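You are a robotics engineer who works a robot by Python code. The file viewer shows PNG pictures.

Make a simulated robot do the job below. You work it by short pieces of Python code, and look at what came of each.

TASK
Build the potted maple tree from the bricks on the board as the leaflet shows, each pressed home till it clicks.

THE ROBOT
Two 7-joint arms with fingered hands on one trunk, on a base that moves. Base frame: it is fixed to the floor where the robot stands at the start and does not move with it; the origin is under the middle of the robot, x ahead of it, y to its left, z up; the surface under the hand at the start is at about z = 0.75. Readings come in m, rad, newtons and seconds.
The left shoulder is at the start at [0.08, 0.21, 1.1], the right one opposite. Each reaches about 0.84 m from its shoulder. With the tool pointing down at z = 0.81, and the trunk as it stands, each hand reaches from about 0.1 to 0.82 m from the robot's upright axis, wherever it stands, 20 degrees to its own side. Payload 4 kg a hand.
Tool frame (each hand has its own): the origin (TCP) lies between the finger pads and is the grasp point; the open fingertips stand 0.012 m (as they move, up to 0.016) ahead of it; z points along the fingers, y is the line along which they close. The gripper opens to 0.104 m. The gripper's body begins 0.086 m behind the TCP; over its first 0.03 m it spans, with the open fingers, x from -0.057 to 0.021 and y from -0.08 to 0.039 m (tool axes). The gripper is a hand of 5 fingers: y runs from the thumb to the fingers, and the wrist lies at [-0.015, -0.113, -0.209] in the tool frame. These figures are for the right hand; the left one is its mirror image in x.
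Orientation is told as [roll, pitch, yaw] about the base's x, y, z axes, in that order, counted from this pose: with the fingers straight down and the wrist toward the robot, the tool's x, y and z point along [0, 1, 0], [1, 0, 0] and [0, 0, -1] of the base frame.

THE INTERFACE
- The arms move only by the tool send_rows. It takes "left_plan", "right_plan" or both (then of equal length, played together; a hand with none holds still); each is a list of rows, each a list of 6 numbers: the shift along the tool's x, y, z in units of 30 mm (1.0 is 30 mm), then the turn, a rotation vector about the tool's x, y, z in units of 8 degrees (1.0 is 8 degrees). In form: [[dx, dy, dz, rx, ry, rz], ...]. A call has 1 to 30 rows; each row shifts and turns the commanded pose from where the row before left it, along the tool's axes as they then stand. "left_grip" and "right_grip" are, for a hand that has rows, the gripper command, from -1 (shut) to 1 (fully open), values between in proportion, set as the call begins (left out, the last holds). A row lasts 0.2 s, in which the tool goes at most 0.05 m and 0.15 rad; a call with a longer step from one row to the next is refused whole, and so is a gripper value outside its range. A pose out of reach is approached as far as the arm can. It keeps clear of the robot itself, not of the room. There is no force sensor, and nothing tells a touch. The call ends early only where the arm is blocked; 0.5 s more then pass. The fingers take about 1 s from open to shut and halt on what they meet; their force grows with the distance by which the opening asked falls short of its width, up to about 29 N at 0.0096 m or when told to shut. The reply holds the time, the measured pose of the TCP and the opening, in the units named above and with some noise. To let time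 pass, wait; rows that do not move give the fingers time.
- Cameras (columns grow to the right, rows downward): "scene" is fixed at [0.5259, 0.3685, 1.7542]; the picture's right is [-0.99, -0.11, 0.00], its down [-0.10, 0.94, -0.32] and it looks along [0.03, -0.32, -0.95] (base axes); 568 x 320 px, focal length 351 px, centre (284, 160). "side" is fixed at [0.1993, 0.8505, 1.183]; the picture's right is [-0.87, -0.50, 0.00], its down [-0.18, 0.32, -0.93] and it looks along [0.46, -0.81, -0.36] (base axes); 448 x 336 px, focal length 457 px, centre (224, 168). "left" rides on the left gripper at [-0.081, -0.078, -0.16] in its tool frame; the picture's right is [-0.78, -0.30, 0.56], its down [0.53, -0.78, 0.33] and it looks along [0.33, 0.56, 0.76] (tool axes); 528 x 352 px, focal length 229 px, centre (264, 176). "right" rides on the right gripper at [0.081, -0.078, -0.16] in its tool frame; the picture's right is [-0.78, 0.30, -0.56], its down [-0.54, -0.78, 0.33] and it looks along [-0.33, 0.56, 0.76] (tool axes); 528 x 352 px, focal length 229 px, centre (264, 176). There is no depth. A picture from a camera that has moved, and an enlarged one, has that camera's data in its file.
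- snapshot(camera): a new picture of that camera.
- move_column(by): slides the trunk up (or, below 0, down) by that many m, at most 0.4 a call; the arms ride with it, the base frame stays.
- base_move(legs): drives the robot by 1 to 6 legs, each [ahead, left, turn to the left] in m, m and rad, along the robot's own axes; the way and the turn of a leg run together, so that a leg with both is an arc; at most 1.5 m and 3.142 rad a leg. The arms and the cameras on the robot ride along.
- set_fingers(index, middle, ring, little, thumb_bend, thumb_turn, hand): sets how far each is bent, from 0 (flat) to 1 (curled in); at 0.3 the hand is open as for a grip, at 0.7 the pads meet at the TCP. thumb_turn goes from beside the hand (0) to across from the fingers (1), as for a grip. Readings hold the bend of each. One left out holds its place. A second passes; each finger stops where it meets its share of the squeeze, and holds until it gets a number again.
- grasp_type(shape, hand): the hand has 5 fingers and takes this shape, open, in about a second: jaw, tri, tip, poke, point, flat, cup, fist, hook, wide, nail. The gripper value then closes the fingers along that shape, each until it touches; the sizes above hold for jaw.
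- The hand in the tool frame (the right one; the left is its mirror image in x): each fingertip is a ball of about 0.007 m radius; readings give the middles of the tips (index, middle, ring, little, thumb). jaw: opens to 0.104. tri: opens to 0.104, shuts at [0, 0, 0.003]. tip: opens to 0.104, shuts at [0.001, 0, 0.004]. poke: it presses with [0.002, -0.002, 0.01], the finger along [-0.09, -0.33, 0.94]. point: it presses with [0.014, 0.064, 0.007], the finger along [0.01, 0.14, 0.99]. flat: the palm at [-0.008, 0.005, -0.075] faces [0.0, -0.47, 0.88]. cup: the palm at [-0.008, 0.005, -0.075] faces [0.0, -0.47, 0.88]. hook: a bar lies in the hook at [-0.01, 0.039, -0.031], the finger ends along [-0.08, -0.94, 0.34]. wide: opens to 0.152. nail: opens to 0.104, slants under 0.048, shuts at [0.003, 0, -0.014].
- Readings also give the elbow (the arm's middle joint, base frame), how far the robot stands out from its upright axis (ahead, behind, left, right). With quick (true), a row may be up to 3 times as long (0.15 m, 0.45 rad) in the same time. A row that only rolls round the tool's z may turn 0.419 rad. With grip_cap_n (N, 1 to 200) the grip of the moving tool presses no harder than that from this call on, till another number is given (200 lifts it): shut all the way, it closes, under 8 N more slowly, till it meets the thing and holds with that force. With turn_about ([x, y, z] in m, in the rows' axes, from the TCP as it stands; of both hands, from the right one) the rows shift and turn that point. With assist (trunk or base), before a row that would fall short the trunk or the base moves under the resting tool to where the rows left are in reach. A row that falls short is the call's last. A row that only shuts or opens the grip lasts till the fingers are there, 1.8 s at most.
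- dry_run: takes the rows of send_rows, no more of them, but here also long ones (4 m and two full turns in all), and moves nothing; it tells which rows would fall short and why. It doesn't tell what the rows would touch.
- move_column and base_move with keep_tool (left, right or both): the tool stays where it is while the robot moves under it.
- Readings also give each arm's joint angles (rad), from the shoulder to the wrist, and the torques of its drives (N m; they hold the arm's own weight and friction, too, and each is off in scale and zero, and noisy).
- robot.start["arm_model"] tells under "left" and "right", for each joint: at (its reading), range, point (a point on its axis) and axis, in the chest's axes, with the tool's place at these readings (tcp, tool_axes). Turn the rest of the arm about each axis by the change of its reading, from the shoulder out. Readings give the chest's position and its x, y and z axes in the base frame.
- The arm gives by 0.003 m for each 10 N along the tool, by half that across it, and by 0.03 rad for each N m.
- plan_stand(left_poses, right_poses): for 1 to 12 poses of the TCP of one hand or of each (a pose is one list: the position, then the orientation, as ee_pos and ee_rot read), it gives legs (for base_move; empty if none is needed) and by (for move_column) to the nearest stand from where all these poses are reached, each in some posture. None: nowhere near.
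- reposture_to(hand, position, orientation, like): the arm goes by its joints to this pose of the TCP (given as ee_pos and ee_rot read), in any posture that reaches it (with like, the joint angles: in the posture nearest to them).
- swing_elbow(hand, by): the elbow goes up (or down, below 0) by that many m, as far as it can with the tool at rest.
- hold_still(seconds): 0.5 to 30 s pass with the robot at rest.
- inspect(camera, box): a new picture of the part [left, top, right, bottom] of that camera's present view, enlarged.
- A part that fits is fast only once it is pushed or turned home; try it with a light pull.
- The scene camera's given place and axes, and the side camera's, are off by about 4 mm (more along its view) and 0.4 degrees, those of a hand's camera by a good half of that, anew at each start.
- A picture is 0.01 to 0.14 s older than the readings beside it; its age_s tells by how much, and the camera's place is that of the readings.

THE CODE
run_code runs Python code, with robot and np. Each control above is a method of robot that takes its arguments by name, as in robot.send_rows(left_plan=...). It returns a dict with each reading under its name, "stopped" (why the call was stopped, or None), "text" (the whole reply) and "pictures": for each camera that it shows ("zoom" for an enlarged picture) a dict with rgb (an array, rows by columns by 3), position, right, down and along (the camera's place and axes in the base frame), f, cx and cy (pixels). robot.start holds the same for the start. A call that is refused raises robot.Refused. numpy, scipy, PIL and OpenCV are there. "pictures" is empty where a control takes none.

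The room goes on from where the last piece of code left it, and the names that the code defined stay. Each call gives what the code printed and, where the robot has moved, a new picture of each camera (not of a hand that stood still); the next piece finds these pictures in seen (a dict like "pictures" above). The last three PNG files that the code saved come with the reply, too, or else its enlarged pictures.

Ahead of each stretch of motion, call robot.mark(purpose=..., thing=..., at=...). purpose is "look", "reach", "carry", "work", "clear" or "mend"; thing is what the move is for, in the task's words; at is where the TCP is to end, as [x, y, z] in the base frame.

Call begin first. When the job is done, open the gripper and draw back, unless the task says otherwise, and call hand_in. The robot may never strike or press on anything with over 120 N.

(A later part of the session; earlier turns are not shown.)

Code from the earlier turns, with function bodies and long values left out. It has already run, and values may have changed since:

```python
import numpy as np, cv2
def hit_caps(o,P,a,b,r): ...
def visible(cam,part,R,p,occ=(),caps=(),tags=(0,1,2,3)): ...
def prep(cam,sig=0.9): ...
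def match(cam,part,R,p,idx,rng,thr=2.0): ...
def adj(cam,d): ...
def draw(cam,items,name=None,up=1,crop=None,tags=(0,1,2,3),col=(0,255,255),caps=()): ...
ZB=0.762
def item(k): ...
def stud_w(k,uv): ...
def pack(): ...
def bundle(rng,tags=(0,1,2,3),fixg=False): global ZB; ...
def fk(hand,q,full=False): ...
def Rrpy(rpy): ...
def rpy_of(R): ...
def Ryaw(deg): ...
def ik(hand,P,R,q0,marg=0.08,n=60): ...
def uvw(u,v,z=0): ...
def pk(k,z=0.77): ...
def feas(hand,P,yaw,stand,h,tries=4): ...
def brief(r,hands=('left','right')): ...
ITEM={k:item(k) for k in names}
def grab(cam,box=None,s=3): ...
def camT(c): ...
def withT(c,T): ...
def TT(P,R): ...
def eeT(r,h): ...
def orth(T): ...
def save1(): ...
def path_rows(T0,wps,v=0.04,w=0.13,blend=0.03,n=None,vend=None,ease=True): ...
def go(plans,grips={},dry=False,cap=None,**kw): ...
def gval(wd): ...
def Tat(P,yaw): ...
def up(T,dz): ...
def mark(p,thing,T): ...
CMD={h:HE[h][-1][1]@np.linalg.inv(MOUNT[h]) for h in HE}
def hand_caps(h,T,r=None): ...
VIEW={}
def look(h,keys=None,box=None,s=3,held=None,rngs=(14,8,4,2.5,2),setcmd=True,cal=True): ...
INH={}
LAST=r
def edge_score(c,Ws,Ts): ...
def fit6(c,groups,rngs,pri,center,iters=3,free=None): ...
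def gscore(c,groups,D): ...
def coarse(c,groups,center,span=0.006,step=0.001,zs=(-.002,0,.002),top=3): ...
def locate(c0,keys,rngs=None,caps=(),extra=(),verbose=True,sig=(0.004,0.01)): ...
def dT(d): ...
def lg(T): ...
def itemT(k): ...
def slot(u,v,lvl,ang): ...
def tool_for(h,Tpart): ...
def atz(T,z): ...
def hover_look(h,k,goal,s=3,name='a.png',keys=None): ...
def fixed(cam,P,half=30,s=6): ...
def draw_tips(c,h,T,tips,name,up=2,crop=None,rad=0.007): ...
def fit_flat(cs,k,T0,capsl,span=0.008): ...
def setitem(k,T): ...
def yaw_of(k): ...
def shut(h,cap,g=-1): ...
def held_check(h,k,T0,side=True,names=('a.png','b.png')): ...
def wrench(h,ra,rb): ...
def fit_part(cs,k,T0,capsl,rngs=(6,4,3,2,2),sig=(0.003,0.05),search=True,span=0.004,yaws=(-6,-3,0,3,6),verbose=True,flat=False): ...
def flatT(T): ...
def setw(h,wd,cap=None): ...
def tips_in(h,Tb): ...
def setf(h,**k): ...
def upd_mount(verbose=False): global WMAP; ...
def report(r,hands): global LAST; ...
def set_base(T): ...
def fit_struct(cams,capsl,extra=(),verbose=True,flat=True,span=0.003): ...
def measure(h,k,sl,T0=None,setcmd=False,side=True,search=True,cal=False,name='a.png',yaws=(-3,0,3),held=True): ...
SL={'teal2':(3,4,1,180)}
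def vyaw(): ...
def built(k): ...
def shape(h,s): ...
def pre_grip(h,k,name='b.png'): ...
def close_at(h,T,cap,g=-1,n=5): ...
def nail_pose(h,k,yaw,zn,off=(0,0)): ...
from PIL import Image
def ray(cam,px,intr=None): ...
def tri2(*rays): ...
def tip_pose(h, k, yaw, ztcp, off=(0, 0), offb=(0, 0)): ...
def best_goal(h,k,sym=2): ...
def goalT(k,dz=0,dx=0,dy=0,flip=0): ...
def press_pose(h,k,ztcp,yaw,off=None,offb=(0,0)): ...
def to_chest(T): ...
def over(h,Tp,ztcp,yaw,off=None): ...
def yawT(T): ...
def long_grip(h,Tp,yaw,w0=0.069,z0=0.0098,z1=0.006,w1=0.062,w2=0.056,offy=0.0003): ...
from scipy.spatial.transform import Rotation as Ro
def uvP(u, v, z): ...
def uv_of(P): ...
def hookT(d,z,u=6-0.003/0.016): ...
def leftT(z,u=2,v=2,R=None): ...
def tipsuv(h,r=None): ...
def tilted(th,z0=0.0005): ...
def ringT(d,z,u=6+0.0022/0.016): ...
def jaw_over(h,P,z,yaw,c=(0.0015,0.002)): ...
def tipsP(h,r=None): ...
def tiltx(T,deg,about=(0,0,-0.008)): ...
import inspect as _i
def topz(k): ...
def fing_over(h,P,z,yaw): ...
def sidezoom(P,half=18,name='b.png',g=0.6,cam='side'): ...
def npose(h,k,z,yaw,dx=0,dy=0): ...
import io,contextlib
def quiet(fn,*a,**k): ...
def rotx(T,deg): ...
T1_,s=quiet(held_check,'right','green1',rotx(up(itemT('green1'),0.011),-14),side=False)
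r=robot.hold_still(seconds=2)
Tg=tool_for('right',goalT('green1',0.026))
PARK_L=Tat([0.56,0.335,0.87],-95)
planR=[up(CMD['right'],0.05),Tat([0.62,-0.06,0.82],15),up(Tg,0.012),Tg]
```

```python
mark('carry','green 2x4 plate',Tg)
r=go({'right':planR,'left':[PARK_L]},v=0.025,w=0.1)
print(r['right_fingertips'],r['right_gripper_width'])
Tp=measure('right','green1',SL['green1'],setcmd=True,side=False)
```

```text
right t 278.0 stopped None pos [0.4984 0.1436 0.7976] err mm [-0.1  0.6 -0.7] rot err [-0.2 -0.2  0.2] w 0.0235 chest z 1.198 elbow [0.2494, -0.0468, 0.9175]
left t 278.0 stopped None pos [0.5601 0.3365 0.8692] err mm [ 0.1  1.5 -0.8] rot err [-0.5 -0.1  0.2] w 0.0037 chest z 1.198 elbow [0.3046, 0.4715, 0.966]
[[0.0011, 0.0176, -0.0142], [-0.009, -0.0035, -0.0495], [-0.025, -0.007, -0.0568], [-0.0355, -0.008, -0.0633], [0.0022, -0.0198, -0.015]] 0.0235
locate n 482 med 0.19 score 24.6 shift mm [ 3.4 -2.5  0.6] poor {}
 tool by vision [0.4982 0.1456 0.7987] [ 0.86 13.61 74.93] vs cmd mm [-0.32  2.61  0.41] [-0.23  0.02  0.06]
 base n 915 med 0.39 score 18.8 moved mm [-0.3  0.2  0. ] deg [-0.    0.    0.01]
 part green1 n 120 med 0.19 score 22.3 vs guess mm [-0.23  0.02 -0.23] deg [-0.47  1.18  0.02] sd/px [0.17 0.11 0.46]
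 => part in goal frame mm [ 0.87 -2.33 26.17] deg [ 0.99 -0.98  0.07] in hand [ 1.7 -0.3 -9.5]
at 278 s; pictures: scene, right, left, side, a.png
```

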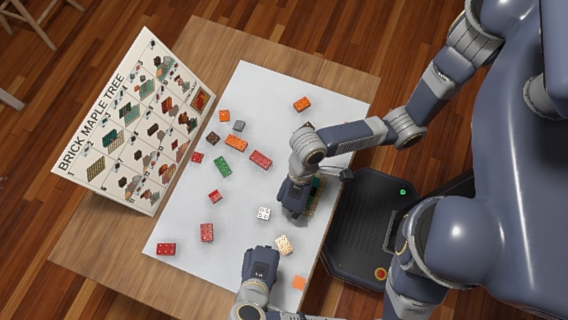

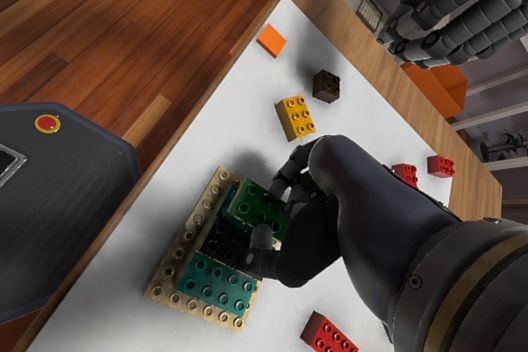

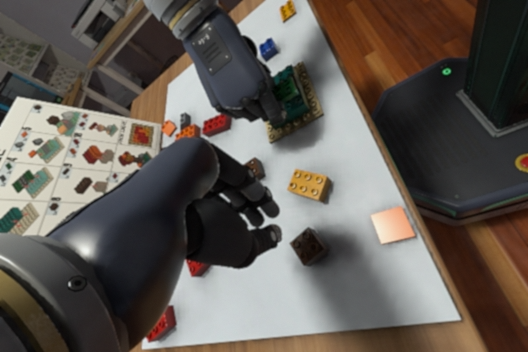

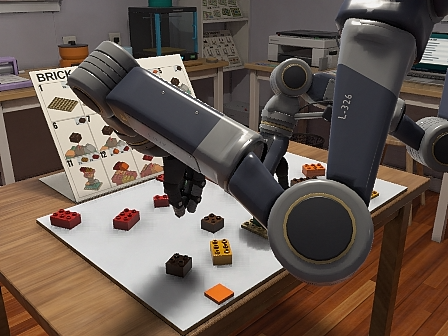

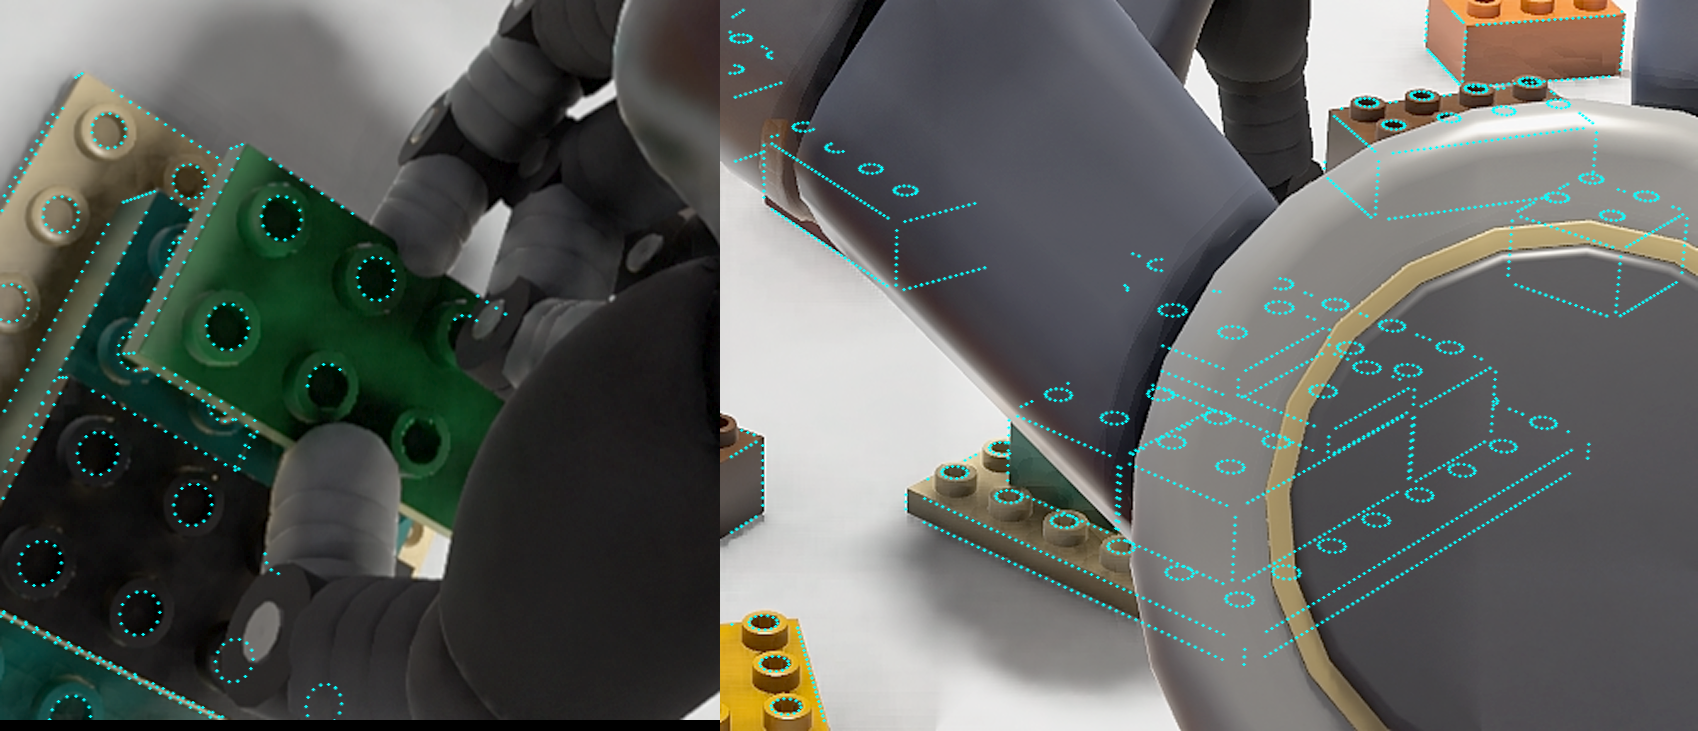

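```python
_fixed0=fixed
def meas2(h,k,**kw):
    o='left' if h=='right' else 'right'
    loose=[q for q in ITEM]
    co,s=quiet(look,o,keys=loose,setcmd=False,cal=False)
    print('  other:',s.split('\n')[0])
    To=camT(co)
    def fx(cam,P,half=30,s=6):
        c0=robot.snapshot(camera=o)['pictures'][o]
        d=np.array(P)-To[:3,3]; q=To[:3,:3].T@d
        u=c0['cx']+c0['f']*q[0]/q[2]; v=c0['cy']+c0['f']*q[1]/q[2]
        hh=half*(c0['f']/q[2])/(457/0.9)
        hh=min(hh,100)
        box=[int(max(0,u-hh*1.33)),int(max(0,v-hh)),int(min(528,u+hh*1.33)),int(min(352,v+hh))]
        return withT(grab(o,box,4),To)
    globals()['fixed']=fx
    try: return measure(h,k,SL[k],**kw)
    finally: globals()['fixed']=_fixed0
Tp=meas2('right','green1')
```

```text
other: locate n 2126 med 0.41 score 15.1 shift mm [ 0.   0.4 -0.5] poor {'orange23': 1.08, 'brown24': 1.73, 'yplate': 0.81, 'teal2': 0.8, 'teal3': 0.74, 'black': 1.19}
locate n 482 med 0.19 score 24.6 shift mm [ 3.4 -2.5  0.6] poor {}
 tool by vision [0.4982 0.1456 0.7987] [ 0.86 13.61 74.93] vs cmd mm [-0. -0. -0.] [ 0. -0.  0.]
 base n 1728 med 0.43 score 17.7 moved mm [ 0.01 -0.02  0.  ] deg [-0.    0.   -0.01]
 part green1 n 221 med 0.33 score 21.1 vs guess mm [ 0.31  0.41 -1.45] deg [1.05 0.87 0.27] sd/px [0.04 0.07 0.15]
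 => part in goal frame mm [ 0.7  -2.82 24.72] deg [ 0.2  -2.09  0.36] in hand [ 1.5  0.5 -8.2]
at 278 s; pictures: a.png
```

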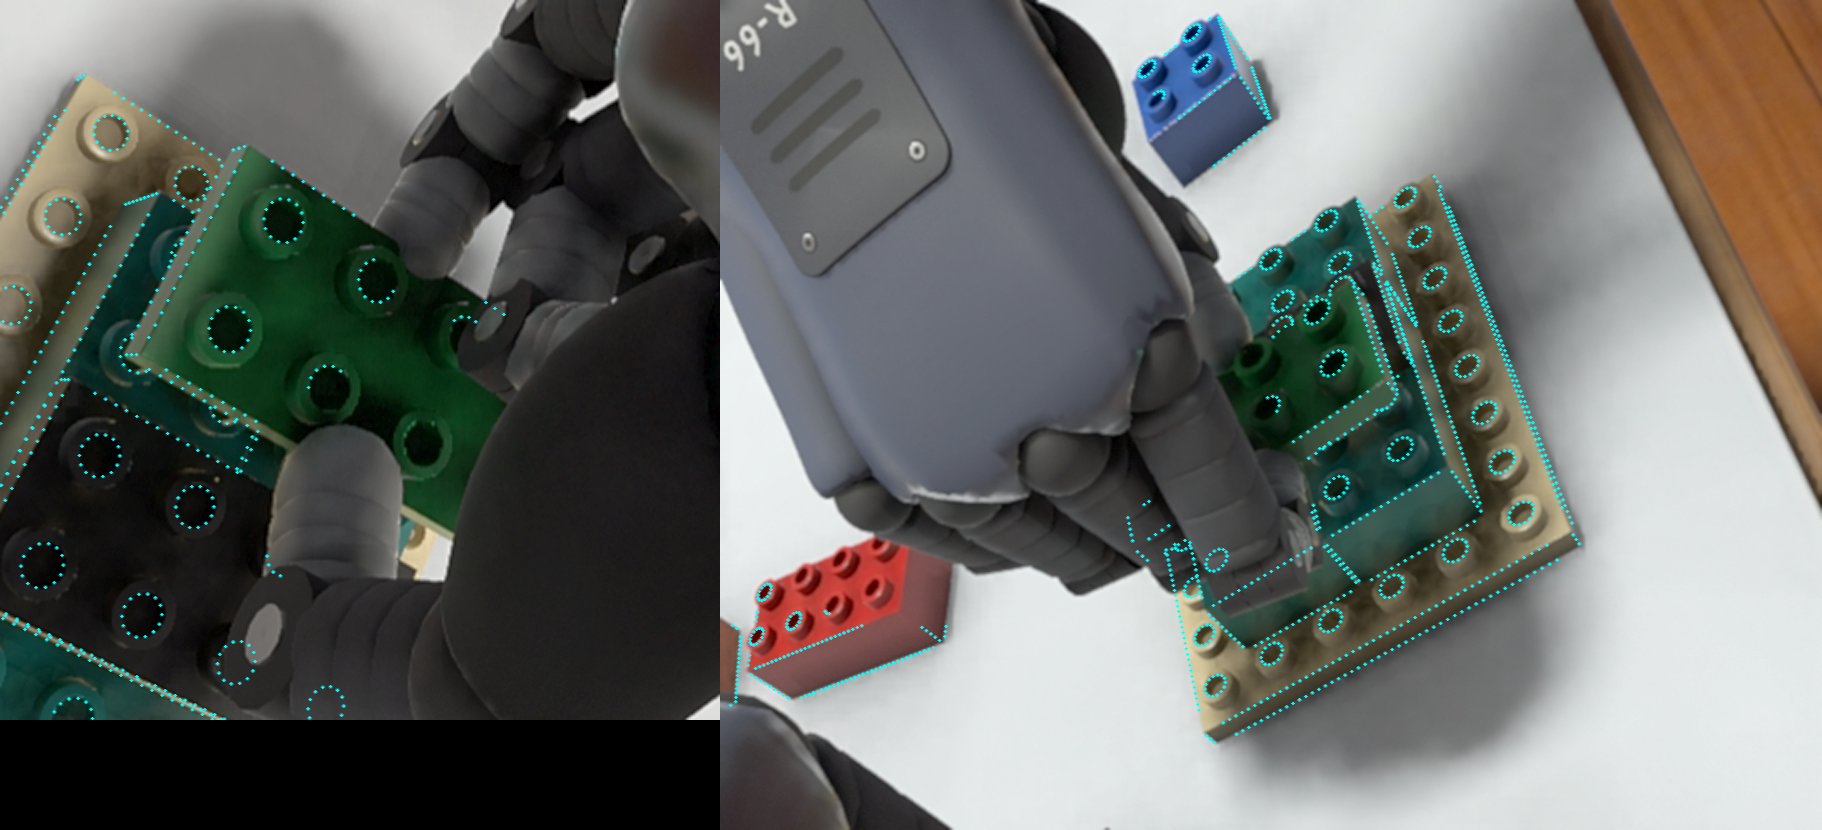

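```python
def tips_part(h,Tpart,Tt=None):
    Tt=CMD[h] if Tt is None else Tt
    tp=np.array(LAST[h+'_fingertips'])
    W_=(Tt[:3,:3]@tp.T).T+Tt[:3,3]
    return ((W_-Tpart[:3,3])@Tpart[:3,:3])*1000
print(np.round(tips_part('right',Tp),1))
print(INH['right'])
c_=grab('left',[230,60,330,150],6)
im=np.clip((c_['rgb'].astype(float)/255)**0.6*255,0,255).astype('uint8')
Image.fromarray(im).resize((im.shape[1]*2,im.shape[0]*2),Image.BICUBIC).save('b.png')
```

```text
[[ -0.5 -18.    1.9]
 [ -9.6  -5.5  41.4]
 [-25.4  -3.6  49.6]
 [-35.8  -4.   56.4]
 [  1.2  18.2  11.3]]
[[ 0.9997 -0.0127 -0.0218  0.0015]
 [-0.0174 -0.9727 -0.2315  0.0005]
 [-0.0182  0.2318 -0.9726 -0.0082]
 [ 0.      0.      0.      1.    ]]
at 278 s; pictures: b.png
```

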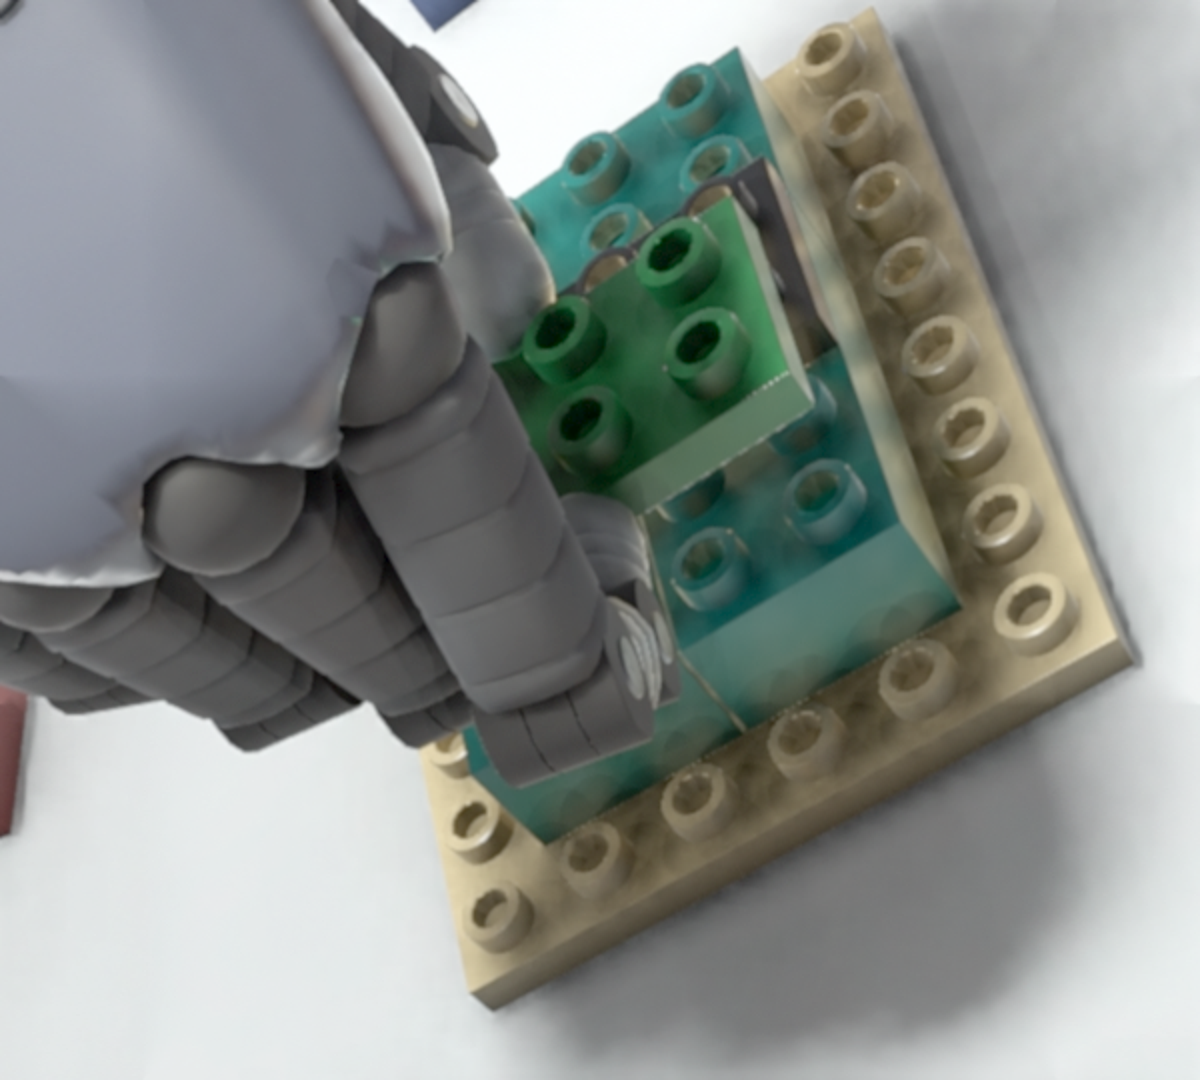

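```python
def toolgoal(h,k,dz,dx=0,dy=0,rx=0):
    Q=np.eye(4); Q[:3,3]=[dx,dy,dz]; Q[:3,:3]=Ro.from_euler('x',rx,degrees=True).as_matrix()
    return tool_for(h,goalT(k)@Q)
Tg=toolgoal('right','green1',0.0085,0,-0.0003)
r=go({'right':[Tg]},v=0.006)
Tp=meas2('right','green1',setcmd=True)
```

```text
right t 279.5 stopped None pos [0.4987 0.1418 0.785 ] err mm [ 0.2 -1.1  2.4] rot err [ 0.3 -0.1 -0. ] w 0.0235 chest z 1.198 elbow [0.2372, -0.0542, 0.9116]
  other: locate n 2092 med 0.4 score 14.7 shift mm [ 0.1  0.5 -0.6] poor {'orange23': 1.76, 'brown24': 1.1, 'yplate': 0.75, 'teal2': 1.3, 'black': 1.08}
locate n 470 med 0.2 score 24.0 shift mm [ 3.4 -1.1  0.9] poor {}
 tool by vision [0.4987 0.1419 0.7838] [-1.18 13.24 73.86] vs cmd mm [ 0.17 -0.99  1.26] [ 0.17  0.05 -0.23]
 base n 1658 med 0.42 score 18.1 moved mm [-0.01 -0.01  0.  ] deg [-0.    0.    0.01]
 part green1 n 214 med 0.37 score 20.2 vs guess mm [ 0.08 -0.02  0.25] deg [-0.2  -0.44  0.03] sd/px [0.05 0.08 0.19]
 => part in goal frame mm [-0.54  0.6  10.03] deg [-0.07  0.38 -0.21] in hand [ 1.4  0.5 -8.4]
at 279 s; pictures: scene, right, side, a.png
```

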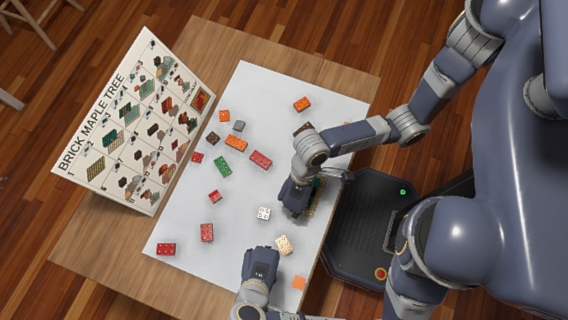

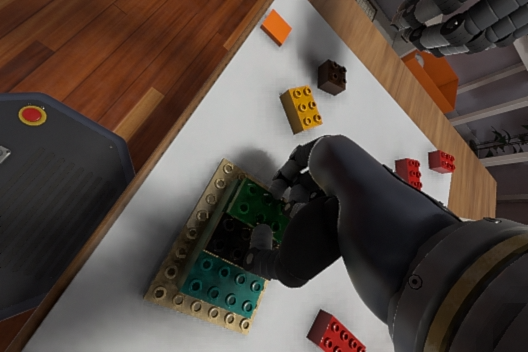

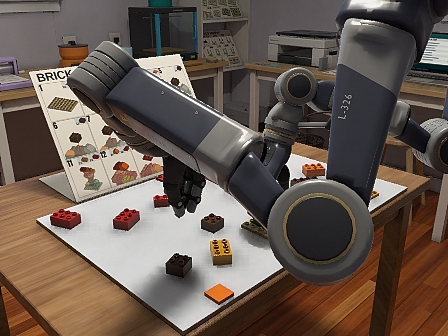

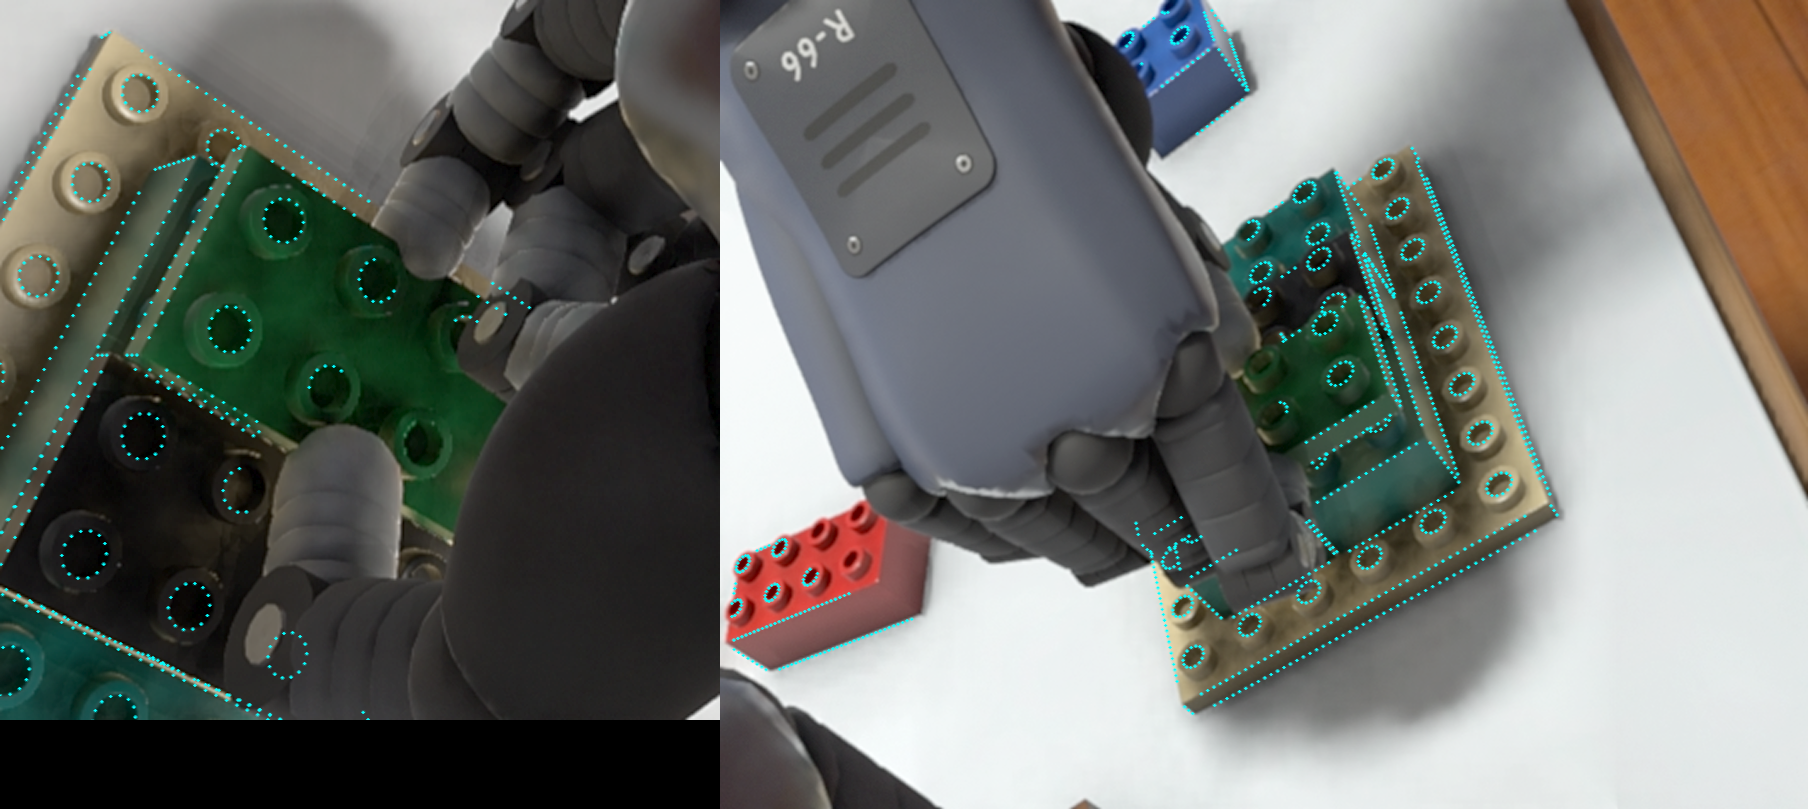

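```python
Tg=toolgoal('right','green1',0.0058,0,-0.0001)
r=go({'right':[Tg]},v=0.002)
Tp=meas2('right','green1',setcmd=False)
```

```text
right t 280.6 stopped None pos [0.4992 0.142  0.7803] err mm [ 0.9 -0.8  0.7] rot err [-0.  -0.4  0.4] w 0.0235 chest z 1.198 elbow [0.2396, -0.0568, 0.9103]
  other: locate n 2095 med 0.41 score 14.5 shift mm [ 0.1  0.6 -0.5] poor {'orange23': 1.47, 'brown24': 1.2, 'teal2': 1.32, 'teal3': 0.75, 'black': 1.3}
locate n 406 med 0.17 score 24.1 shift mm [ 1.8 -2.3  0.9] poor {}
 tool by vision [0.4981 0.1423 0.7795] [-1.16 13.25 74.39] vs cmd mm [-0.2  -0.51 -0.12] [-0.03 -0.36  0.31]
 base n 1591 med 0.39 score 17.5 moved mm [-0.03 -0.01  0.  ] deg [-0.    0.    0.01]
 part green1 n 215 med 0.37 score 20.0 vs guess mm [ 0.07  0.27 -0.04] deg [0.06 0.96 0.17] sd/px [0.05 0.08 0.19]
 => part in goal frame mm [0.1  0.17 5.63] deg [ 0.13 -0.58  0.48] in hand [ 1.4  0.8 -8.5]
at 281 s; pictures: scene, right, side, a.png
```

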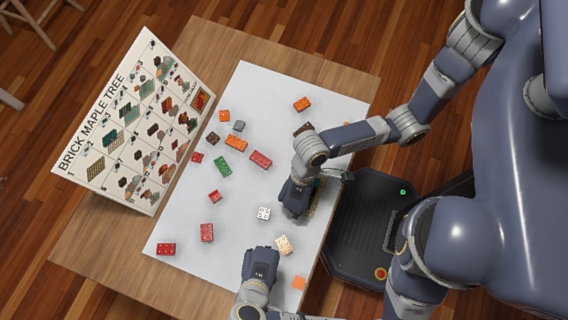

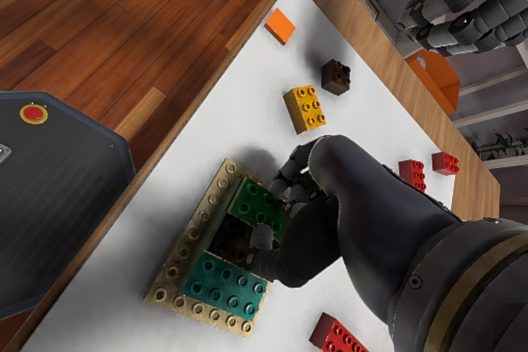

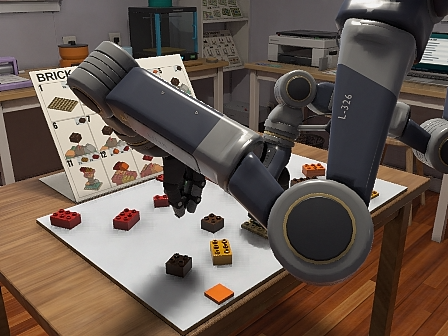

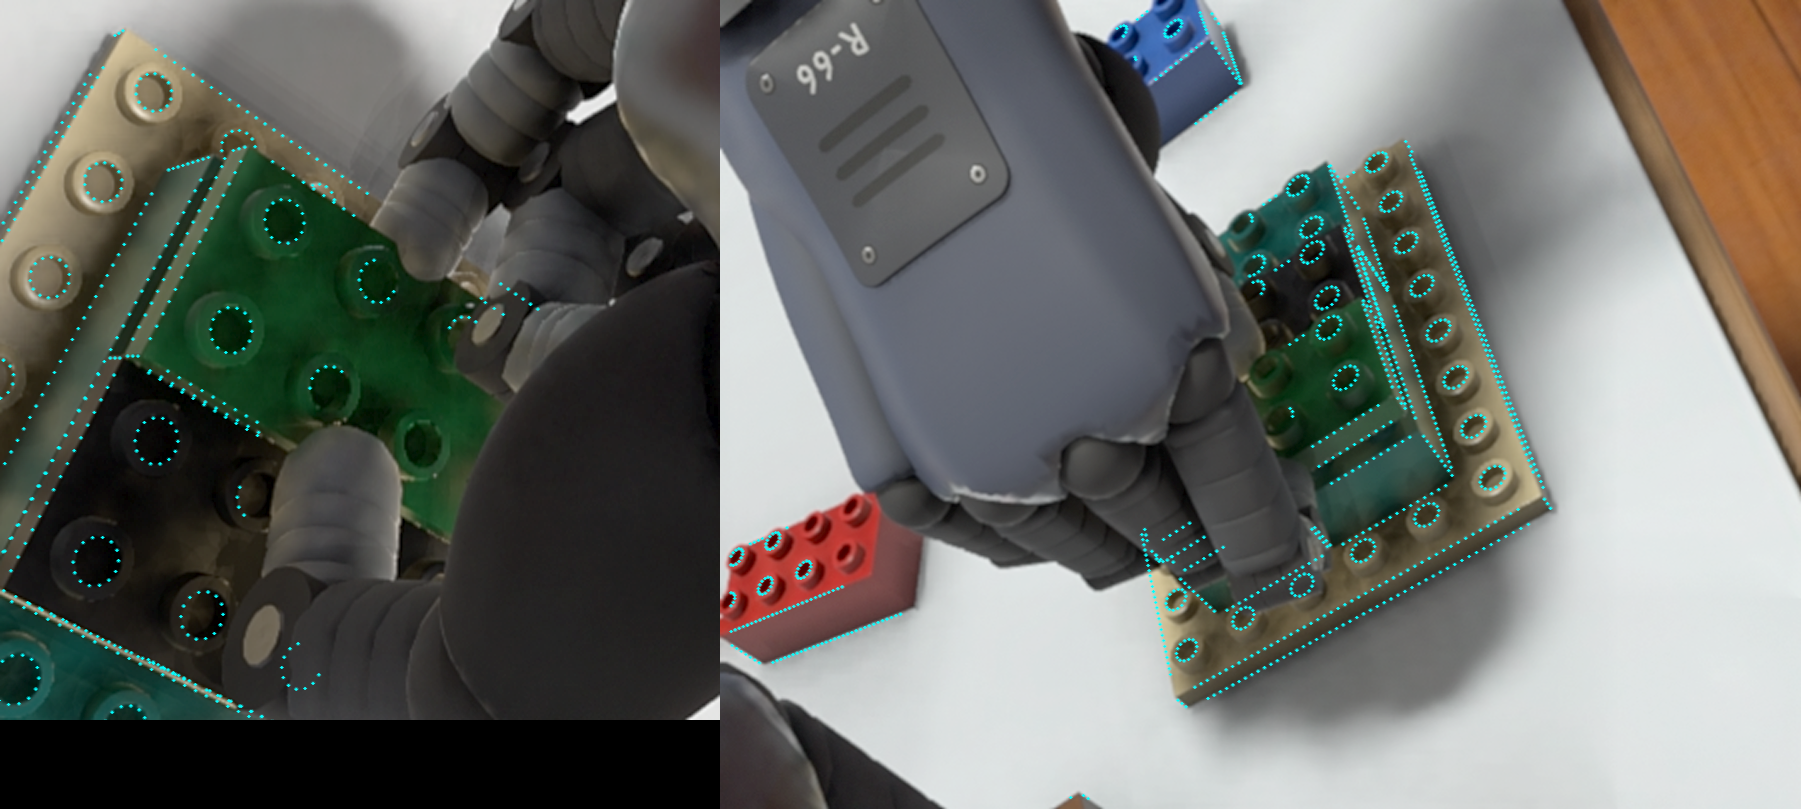

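```python
mark('clear','green 2x4 plate',CMD['right'])
r=setw('right',0.040)
Tp=meas2('right','green1',T0=goalT('green1',0.0038),held=False)
```

```text
right t 281.8 stopped None pos [0.4992 0.1417 0.7802] err mm [ 0.9 -1.1  0.6] rot err [-0.  -0.4  0.4] w 0.0404 chest z 1.198 elbow [0.2396, -0.0568, 0.9103]
[[0.0017, 0.027, -0.0136], [-0.0091, -0.0037, -0.0486], [0.0013, -0.0283, -0.015]] [0.64, 0.93, 0.95, 0.96, 0.43, 1.0] [-0.12, 11.06, 0.22, 4.65, 0.45, 0.42, -0.06]
  other: locate n 2086 med 0.41 score 14.3 shift mm [ 0.   0.6 -0.8] poor {'orange23': 1.5, 'brown24': 1.31, 'yplate': 0.79, 'teal2': 1.17, 'black': 1.36}
locate n 400 med 0.18 score 24.1 shift mm [ 1.8 -2.2  0.9] poor {}
 tool by vision [0.4981 0.142  0.7794] [-1.15 13.31 74.38] vs cmd mm [-0.25 -0.78 -0.24] [-0.09 -0.34  0.3 ]
 base n 1549 med 0.38 score 17.0 moved mm [-0.03 -0.11  0.  ] deg [-0.    0.   -0.02]
 part green1 n 257 med 0.39 score 18.8 vs guess mm [-0.18  0.    0.12] deg [ 2.51 -0.14  0.34] sd/px [0.05 0.06 0.16]
 => part in goal frame mm [ 0.18 -0.07  3.92] deg [-2.46 -0.51  0.36] in hand [ 1.5  1.5 -7. ]
at 282 s; pictures: scene, right, side, a.png
```

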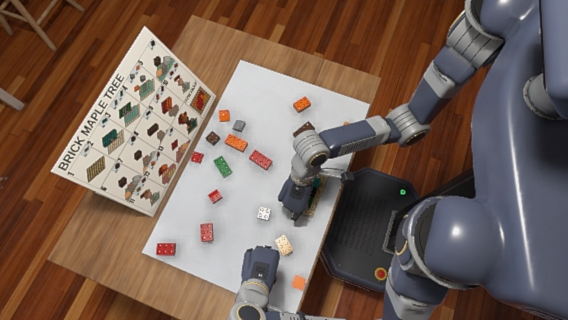

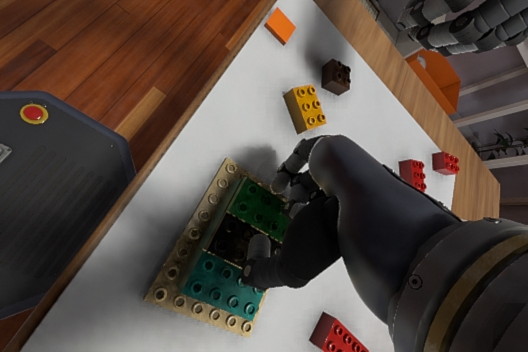

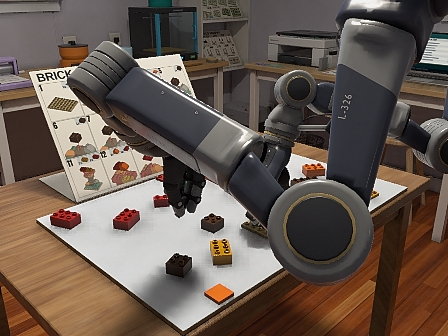

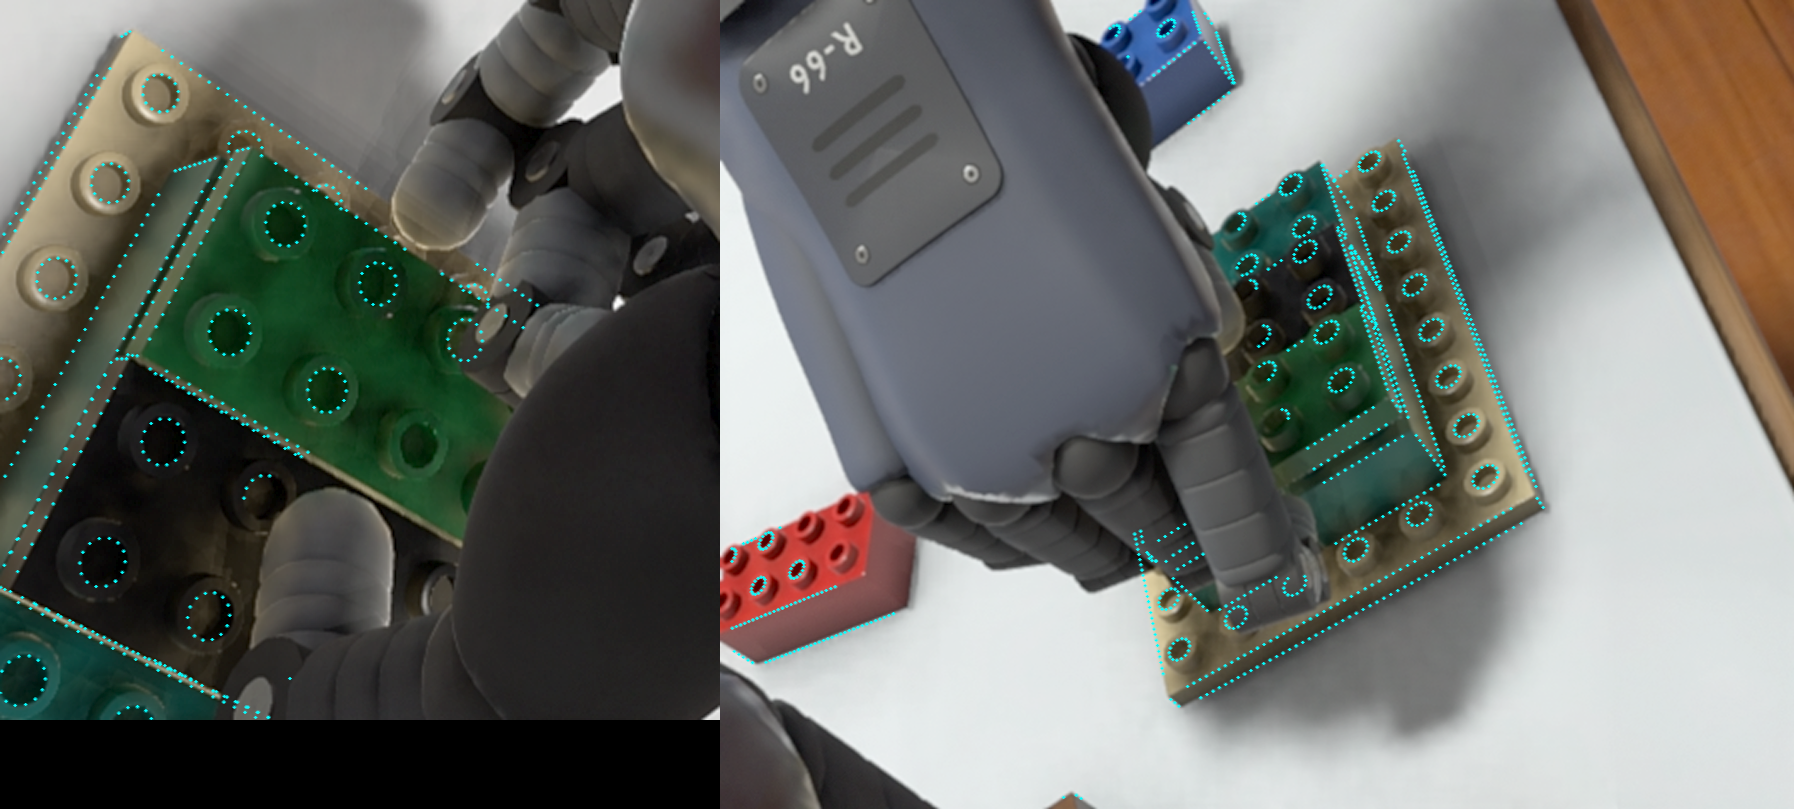

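```python
for yw_ in (39.1,-140.9):
    Tq=npose('left','green2',ZB-0.009,yw_)
    print('left',yw_)
    go({'left':[Tat([0.65,0.2,0.86],(-95+yw_)/2),up(Tq,0.05),Tq]},dry=True)
Tq=npose('right','green2',ZB-0.009,39.1)
go({'right':[up(CMD['right'],0.04),up(Tq,0.05),Tq]},dry=True)
print('right at -105')
go({'right':[up(CMD['right'],0.04),Tat([0.48,0.08,0.85],-15),Tat([0.48,0.08,0.80],-105)]},dry=True)
```

```text
left 39.1
21 rows; every row is in reach
left fingertips at the last pose, as now bent (base frame): [[0.745, 0.069, 0.749], [0.734, 0.082, 0.748], [0.725, 0.095, 0.752], [0.716, 0.109, 0.764], [0.726, 0.062, 0.75]]
left -140.9
12 rows; left hand would fall short: row 11, 12 (row 11: joint 4 at its end (1 is at the shoulder); short by 0.016 m and 0.0 rad; the last pose is in reach with the trunk moved by -0.05 m; with assist the robot looks for a place from which the rows are in reach)
left fingertips at the last pose, as now bent (base frame): [[0.725, 0.063, 0.749], [0.736, 0.05, 0.749], [0.745, 0.037, 0.753], [0.754, 0.023, 0.765], [0.744, 0.071, 0.75]]
11 rows; every row is in reach
right fingertips at the last pose, as now bent (base frame): [[0.758, 0.082, 0.765], [0.74, 0.055, 0.799], [0.748, 0.04, 0.807], [0.754, 0.031, 0.813], [0.715, 0.047, 0.766]]
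right at -105
27 rows; every row is in reach
right fingertips at the last pose, as now bent (base frame): [[0.472, 0.053, 0.816], [0.47, 0.086, 0.85], [0.456, 0.093, 0.858], [0.445, 0.096, 0.864], [0.486, 0.106, 0.817]]
at 282 s; pictures: scene, side
```

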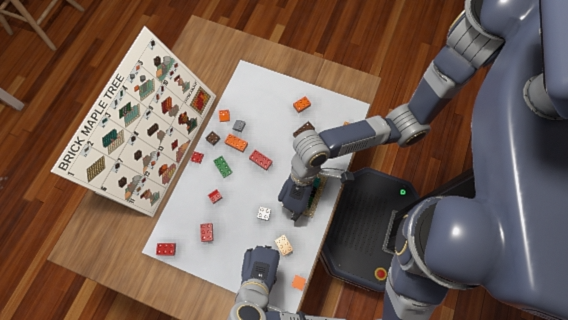

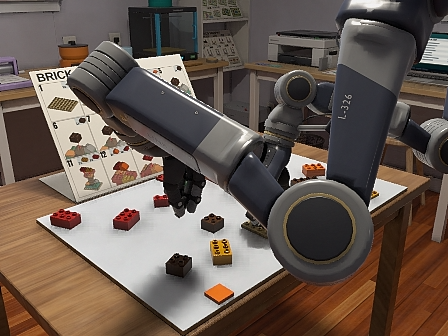

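```python
yg=yawT(itemT('green2'))-90
Th=npose('right','green2',ZB+0.012,yg)
mark('reach','green 2x4 plate (second)',Th)
r=go({'right':[up(CMD['right'],0.045),up(Th,0.05),Th]},v=0.04)
def press(h,k,yw,off=(0,0),dz=0.003,via=None,other=None,zapp=0.024):
    tz=topz(k); Pq=(goalT(k)@np.array([off[0],off[1],0,1]))[:3]
    Ta=fing_over(h,Pq,tz+zapp,yw); Tb=fing_over(h,Pq,tz+dz,yw)
    mark('work',NAME.get(k,k),Tb)
    pl={h:(via or [])+[up(Ta,0.02),Ta]}
    if other: pl.update(other)
    ra=go(pl,v=0.035)
    rb=go({h:[Tb]},v=0.006)
    print('force',wrench(h,ra,rb)[0],rb[h+'_fingertips'][:2])
    return rb
NAME={'green1':'green 2x4 plate','green2':'green 2x4 plate (second)','tile':'orange 2x2 tile','gslope':'gray slope brick','brownA':'brown 2x2 brick','brownB':'brown 2x2 brick','brownC':'brown 2x2 brick','brown24':'brown 2x4 brick','red24':'red 2x4 brick','orange24':'orange 2x4 brick','orange23':'orange 2x3 brick','red23a':'red 2x3 brick','red23b':'red 2x3 brick','yellow23':'yellow 2x3 brick','rslope':'red slope brick','oslope':'orange slope brick','redplate':'red 2x2 plate'}
r=press('left','green1',vyaw()-90)
Tp=measure('left','green1',SL['green1'],T0=goalT('green1',0.0005),held=False)
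sidezoom(goalT('green1')[:3,3])
```

```text
right t 284.5 stopped None pos [0.7392 0.0627 0.7693] err mm [ 0.  -0.6  1. ] rot err [ 0.1 -0.2  0.3] w 0.0409 chest z 1.1987 elbow [0.3561, -0.0344, 0.966]
left t 286.6 stopped None pos [0.497  0.155  0.8126] err mm [-0.2  0.9  0.3] rot err [-0.2 -0.4  0.3] w 0.0037 chest z 1.199 elbow [0.2964, 0.4203, 0.9285]
left t 288.0 stopped None pos [0.4965 0.1519 0.7985] err mm [-0.7 -2.2  7.2] rot err [-0.9 -0.6  0.2] w 0.0031 chest z 1.1991 elbow [0.2913, 0.4206, 0.9308]
force [  0.8988  -0.0089 -22.3922] [[-0.0061, 0.0056, 0.0029], [0.011, 0.0066, 0.0024]]
locate n 600 med 0.41 score 23.3 shift mm [ 2.2  0.1 -0.3] poor {'yplate': 0.7}
 tool by vision [0.4969 0.1513 0.7983] [   0.61   -0.81 -104.86] vs cmd mm [-0.33 -2.82  7.  ] [-0.94 -0.38  0.05]
 base n 1069 med 0.5 score 13.3 moved mm [ 0.45 -0.12  0.  ] deg [ 0.   -0.   -0.04]
 part green1 n 201 med 0.19 score 16.7 vs guess mm [ 0.6  -0.78 -0.66] deg [-0.98  0.46 -0.21] sd/px [0.06 0.14 0.11]
 => part in goal frame mm [-0.29  0.6  -0.16] deg [ 1.06 -0.19 -0.17] in hand [ 2.7  6.1 16.7]
at 288 s; pictures: scene, right, left, side, a.png, b.png
```

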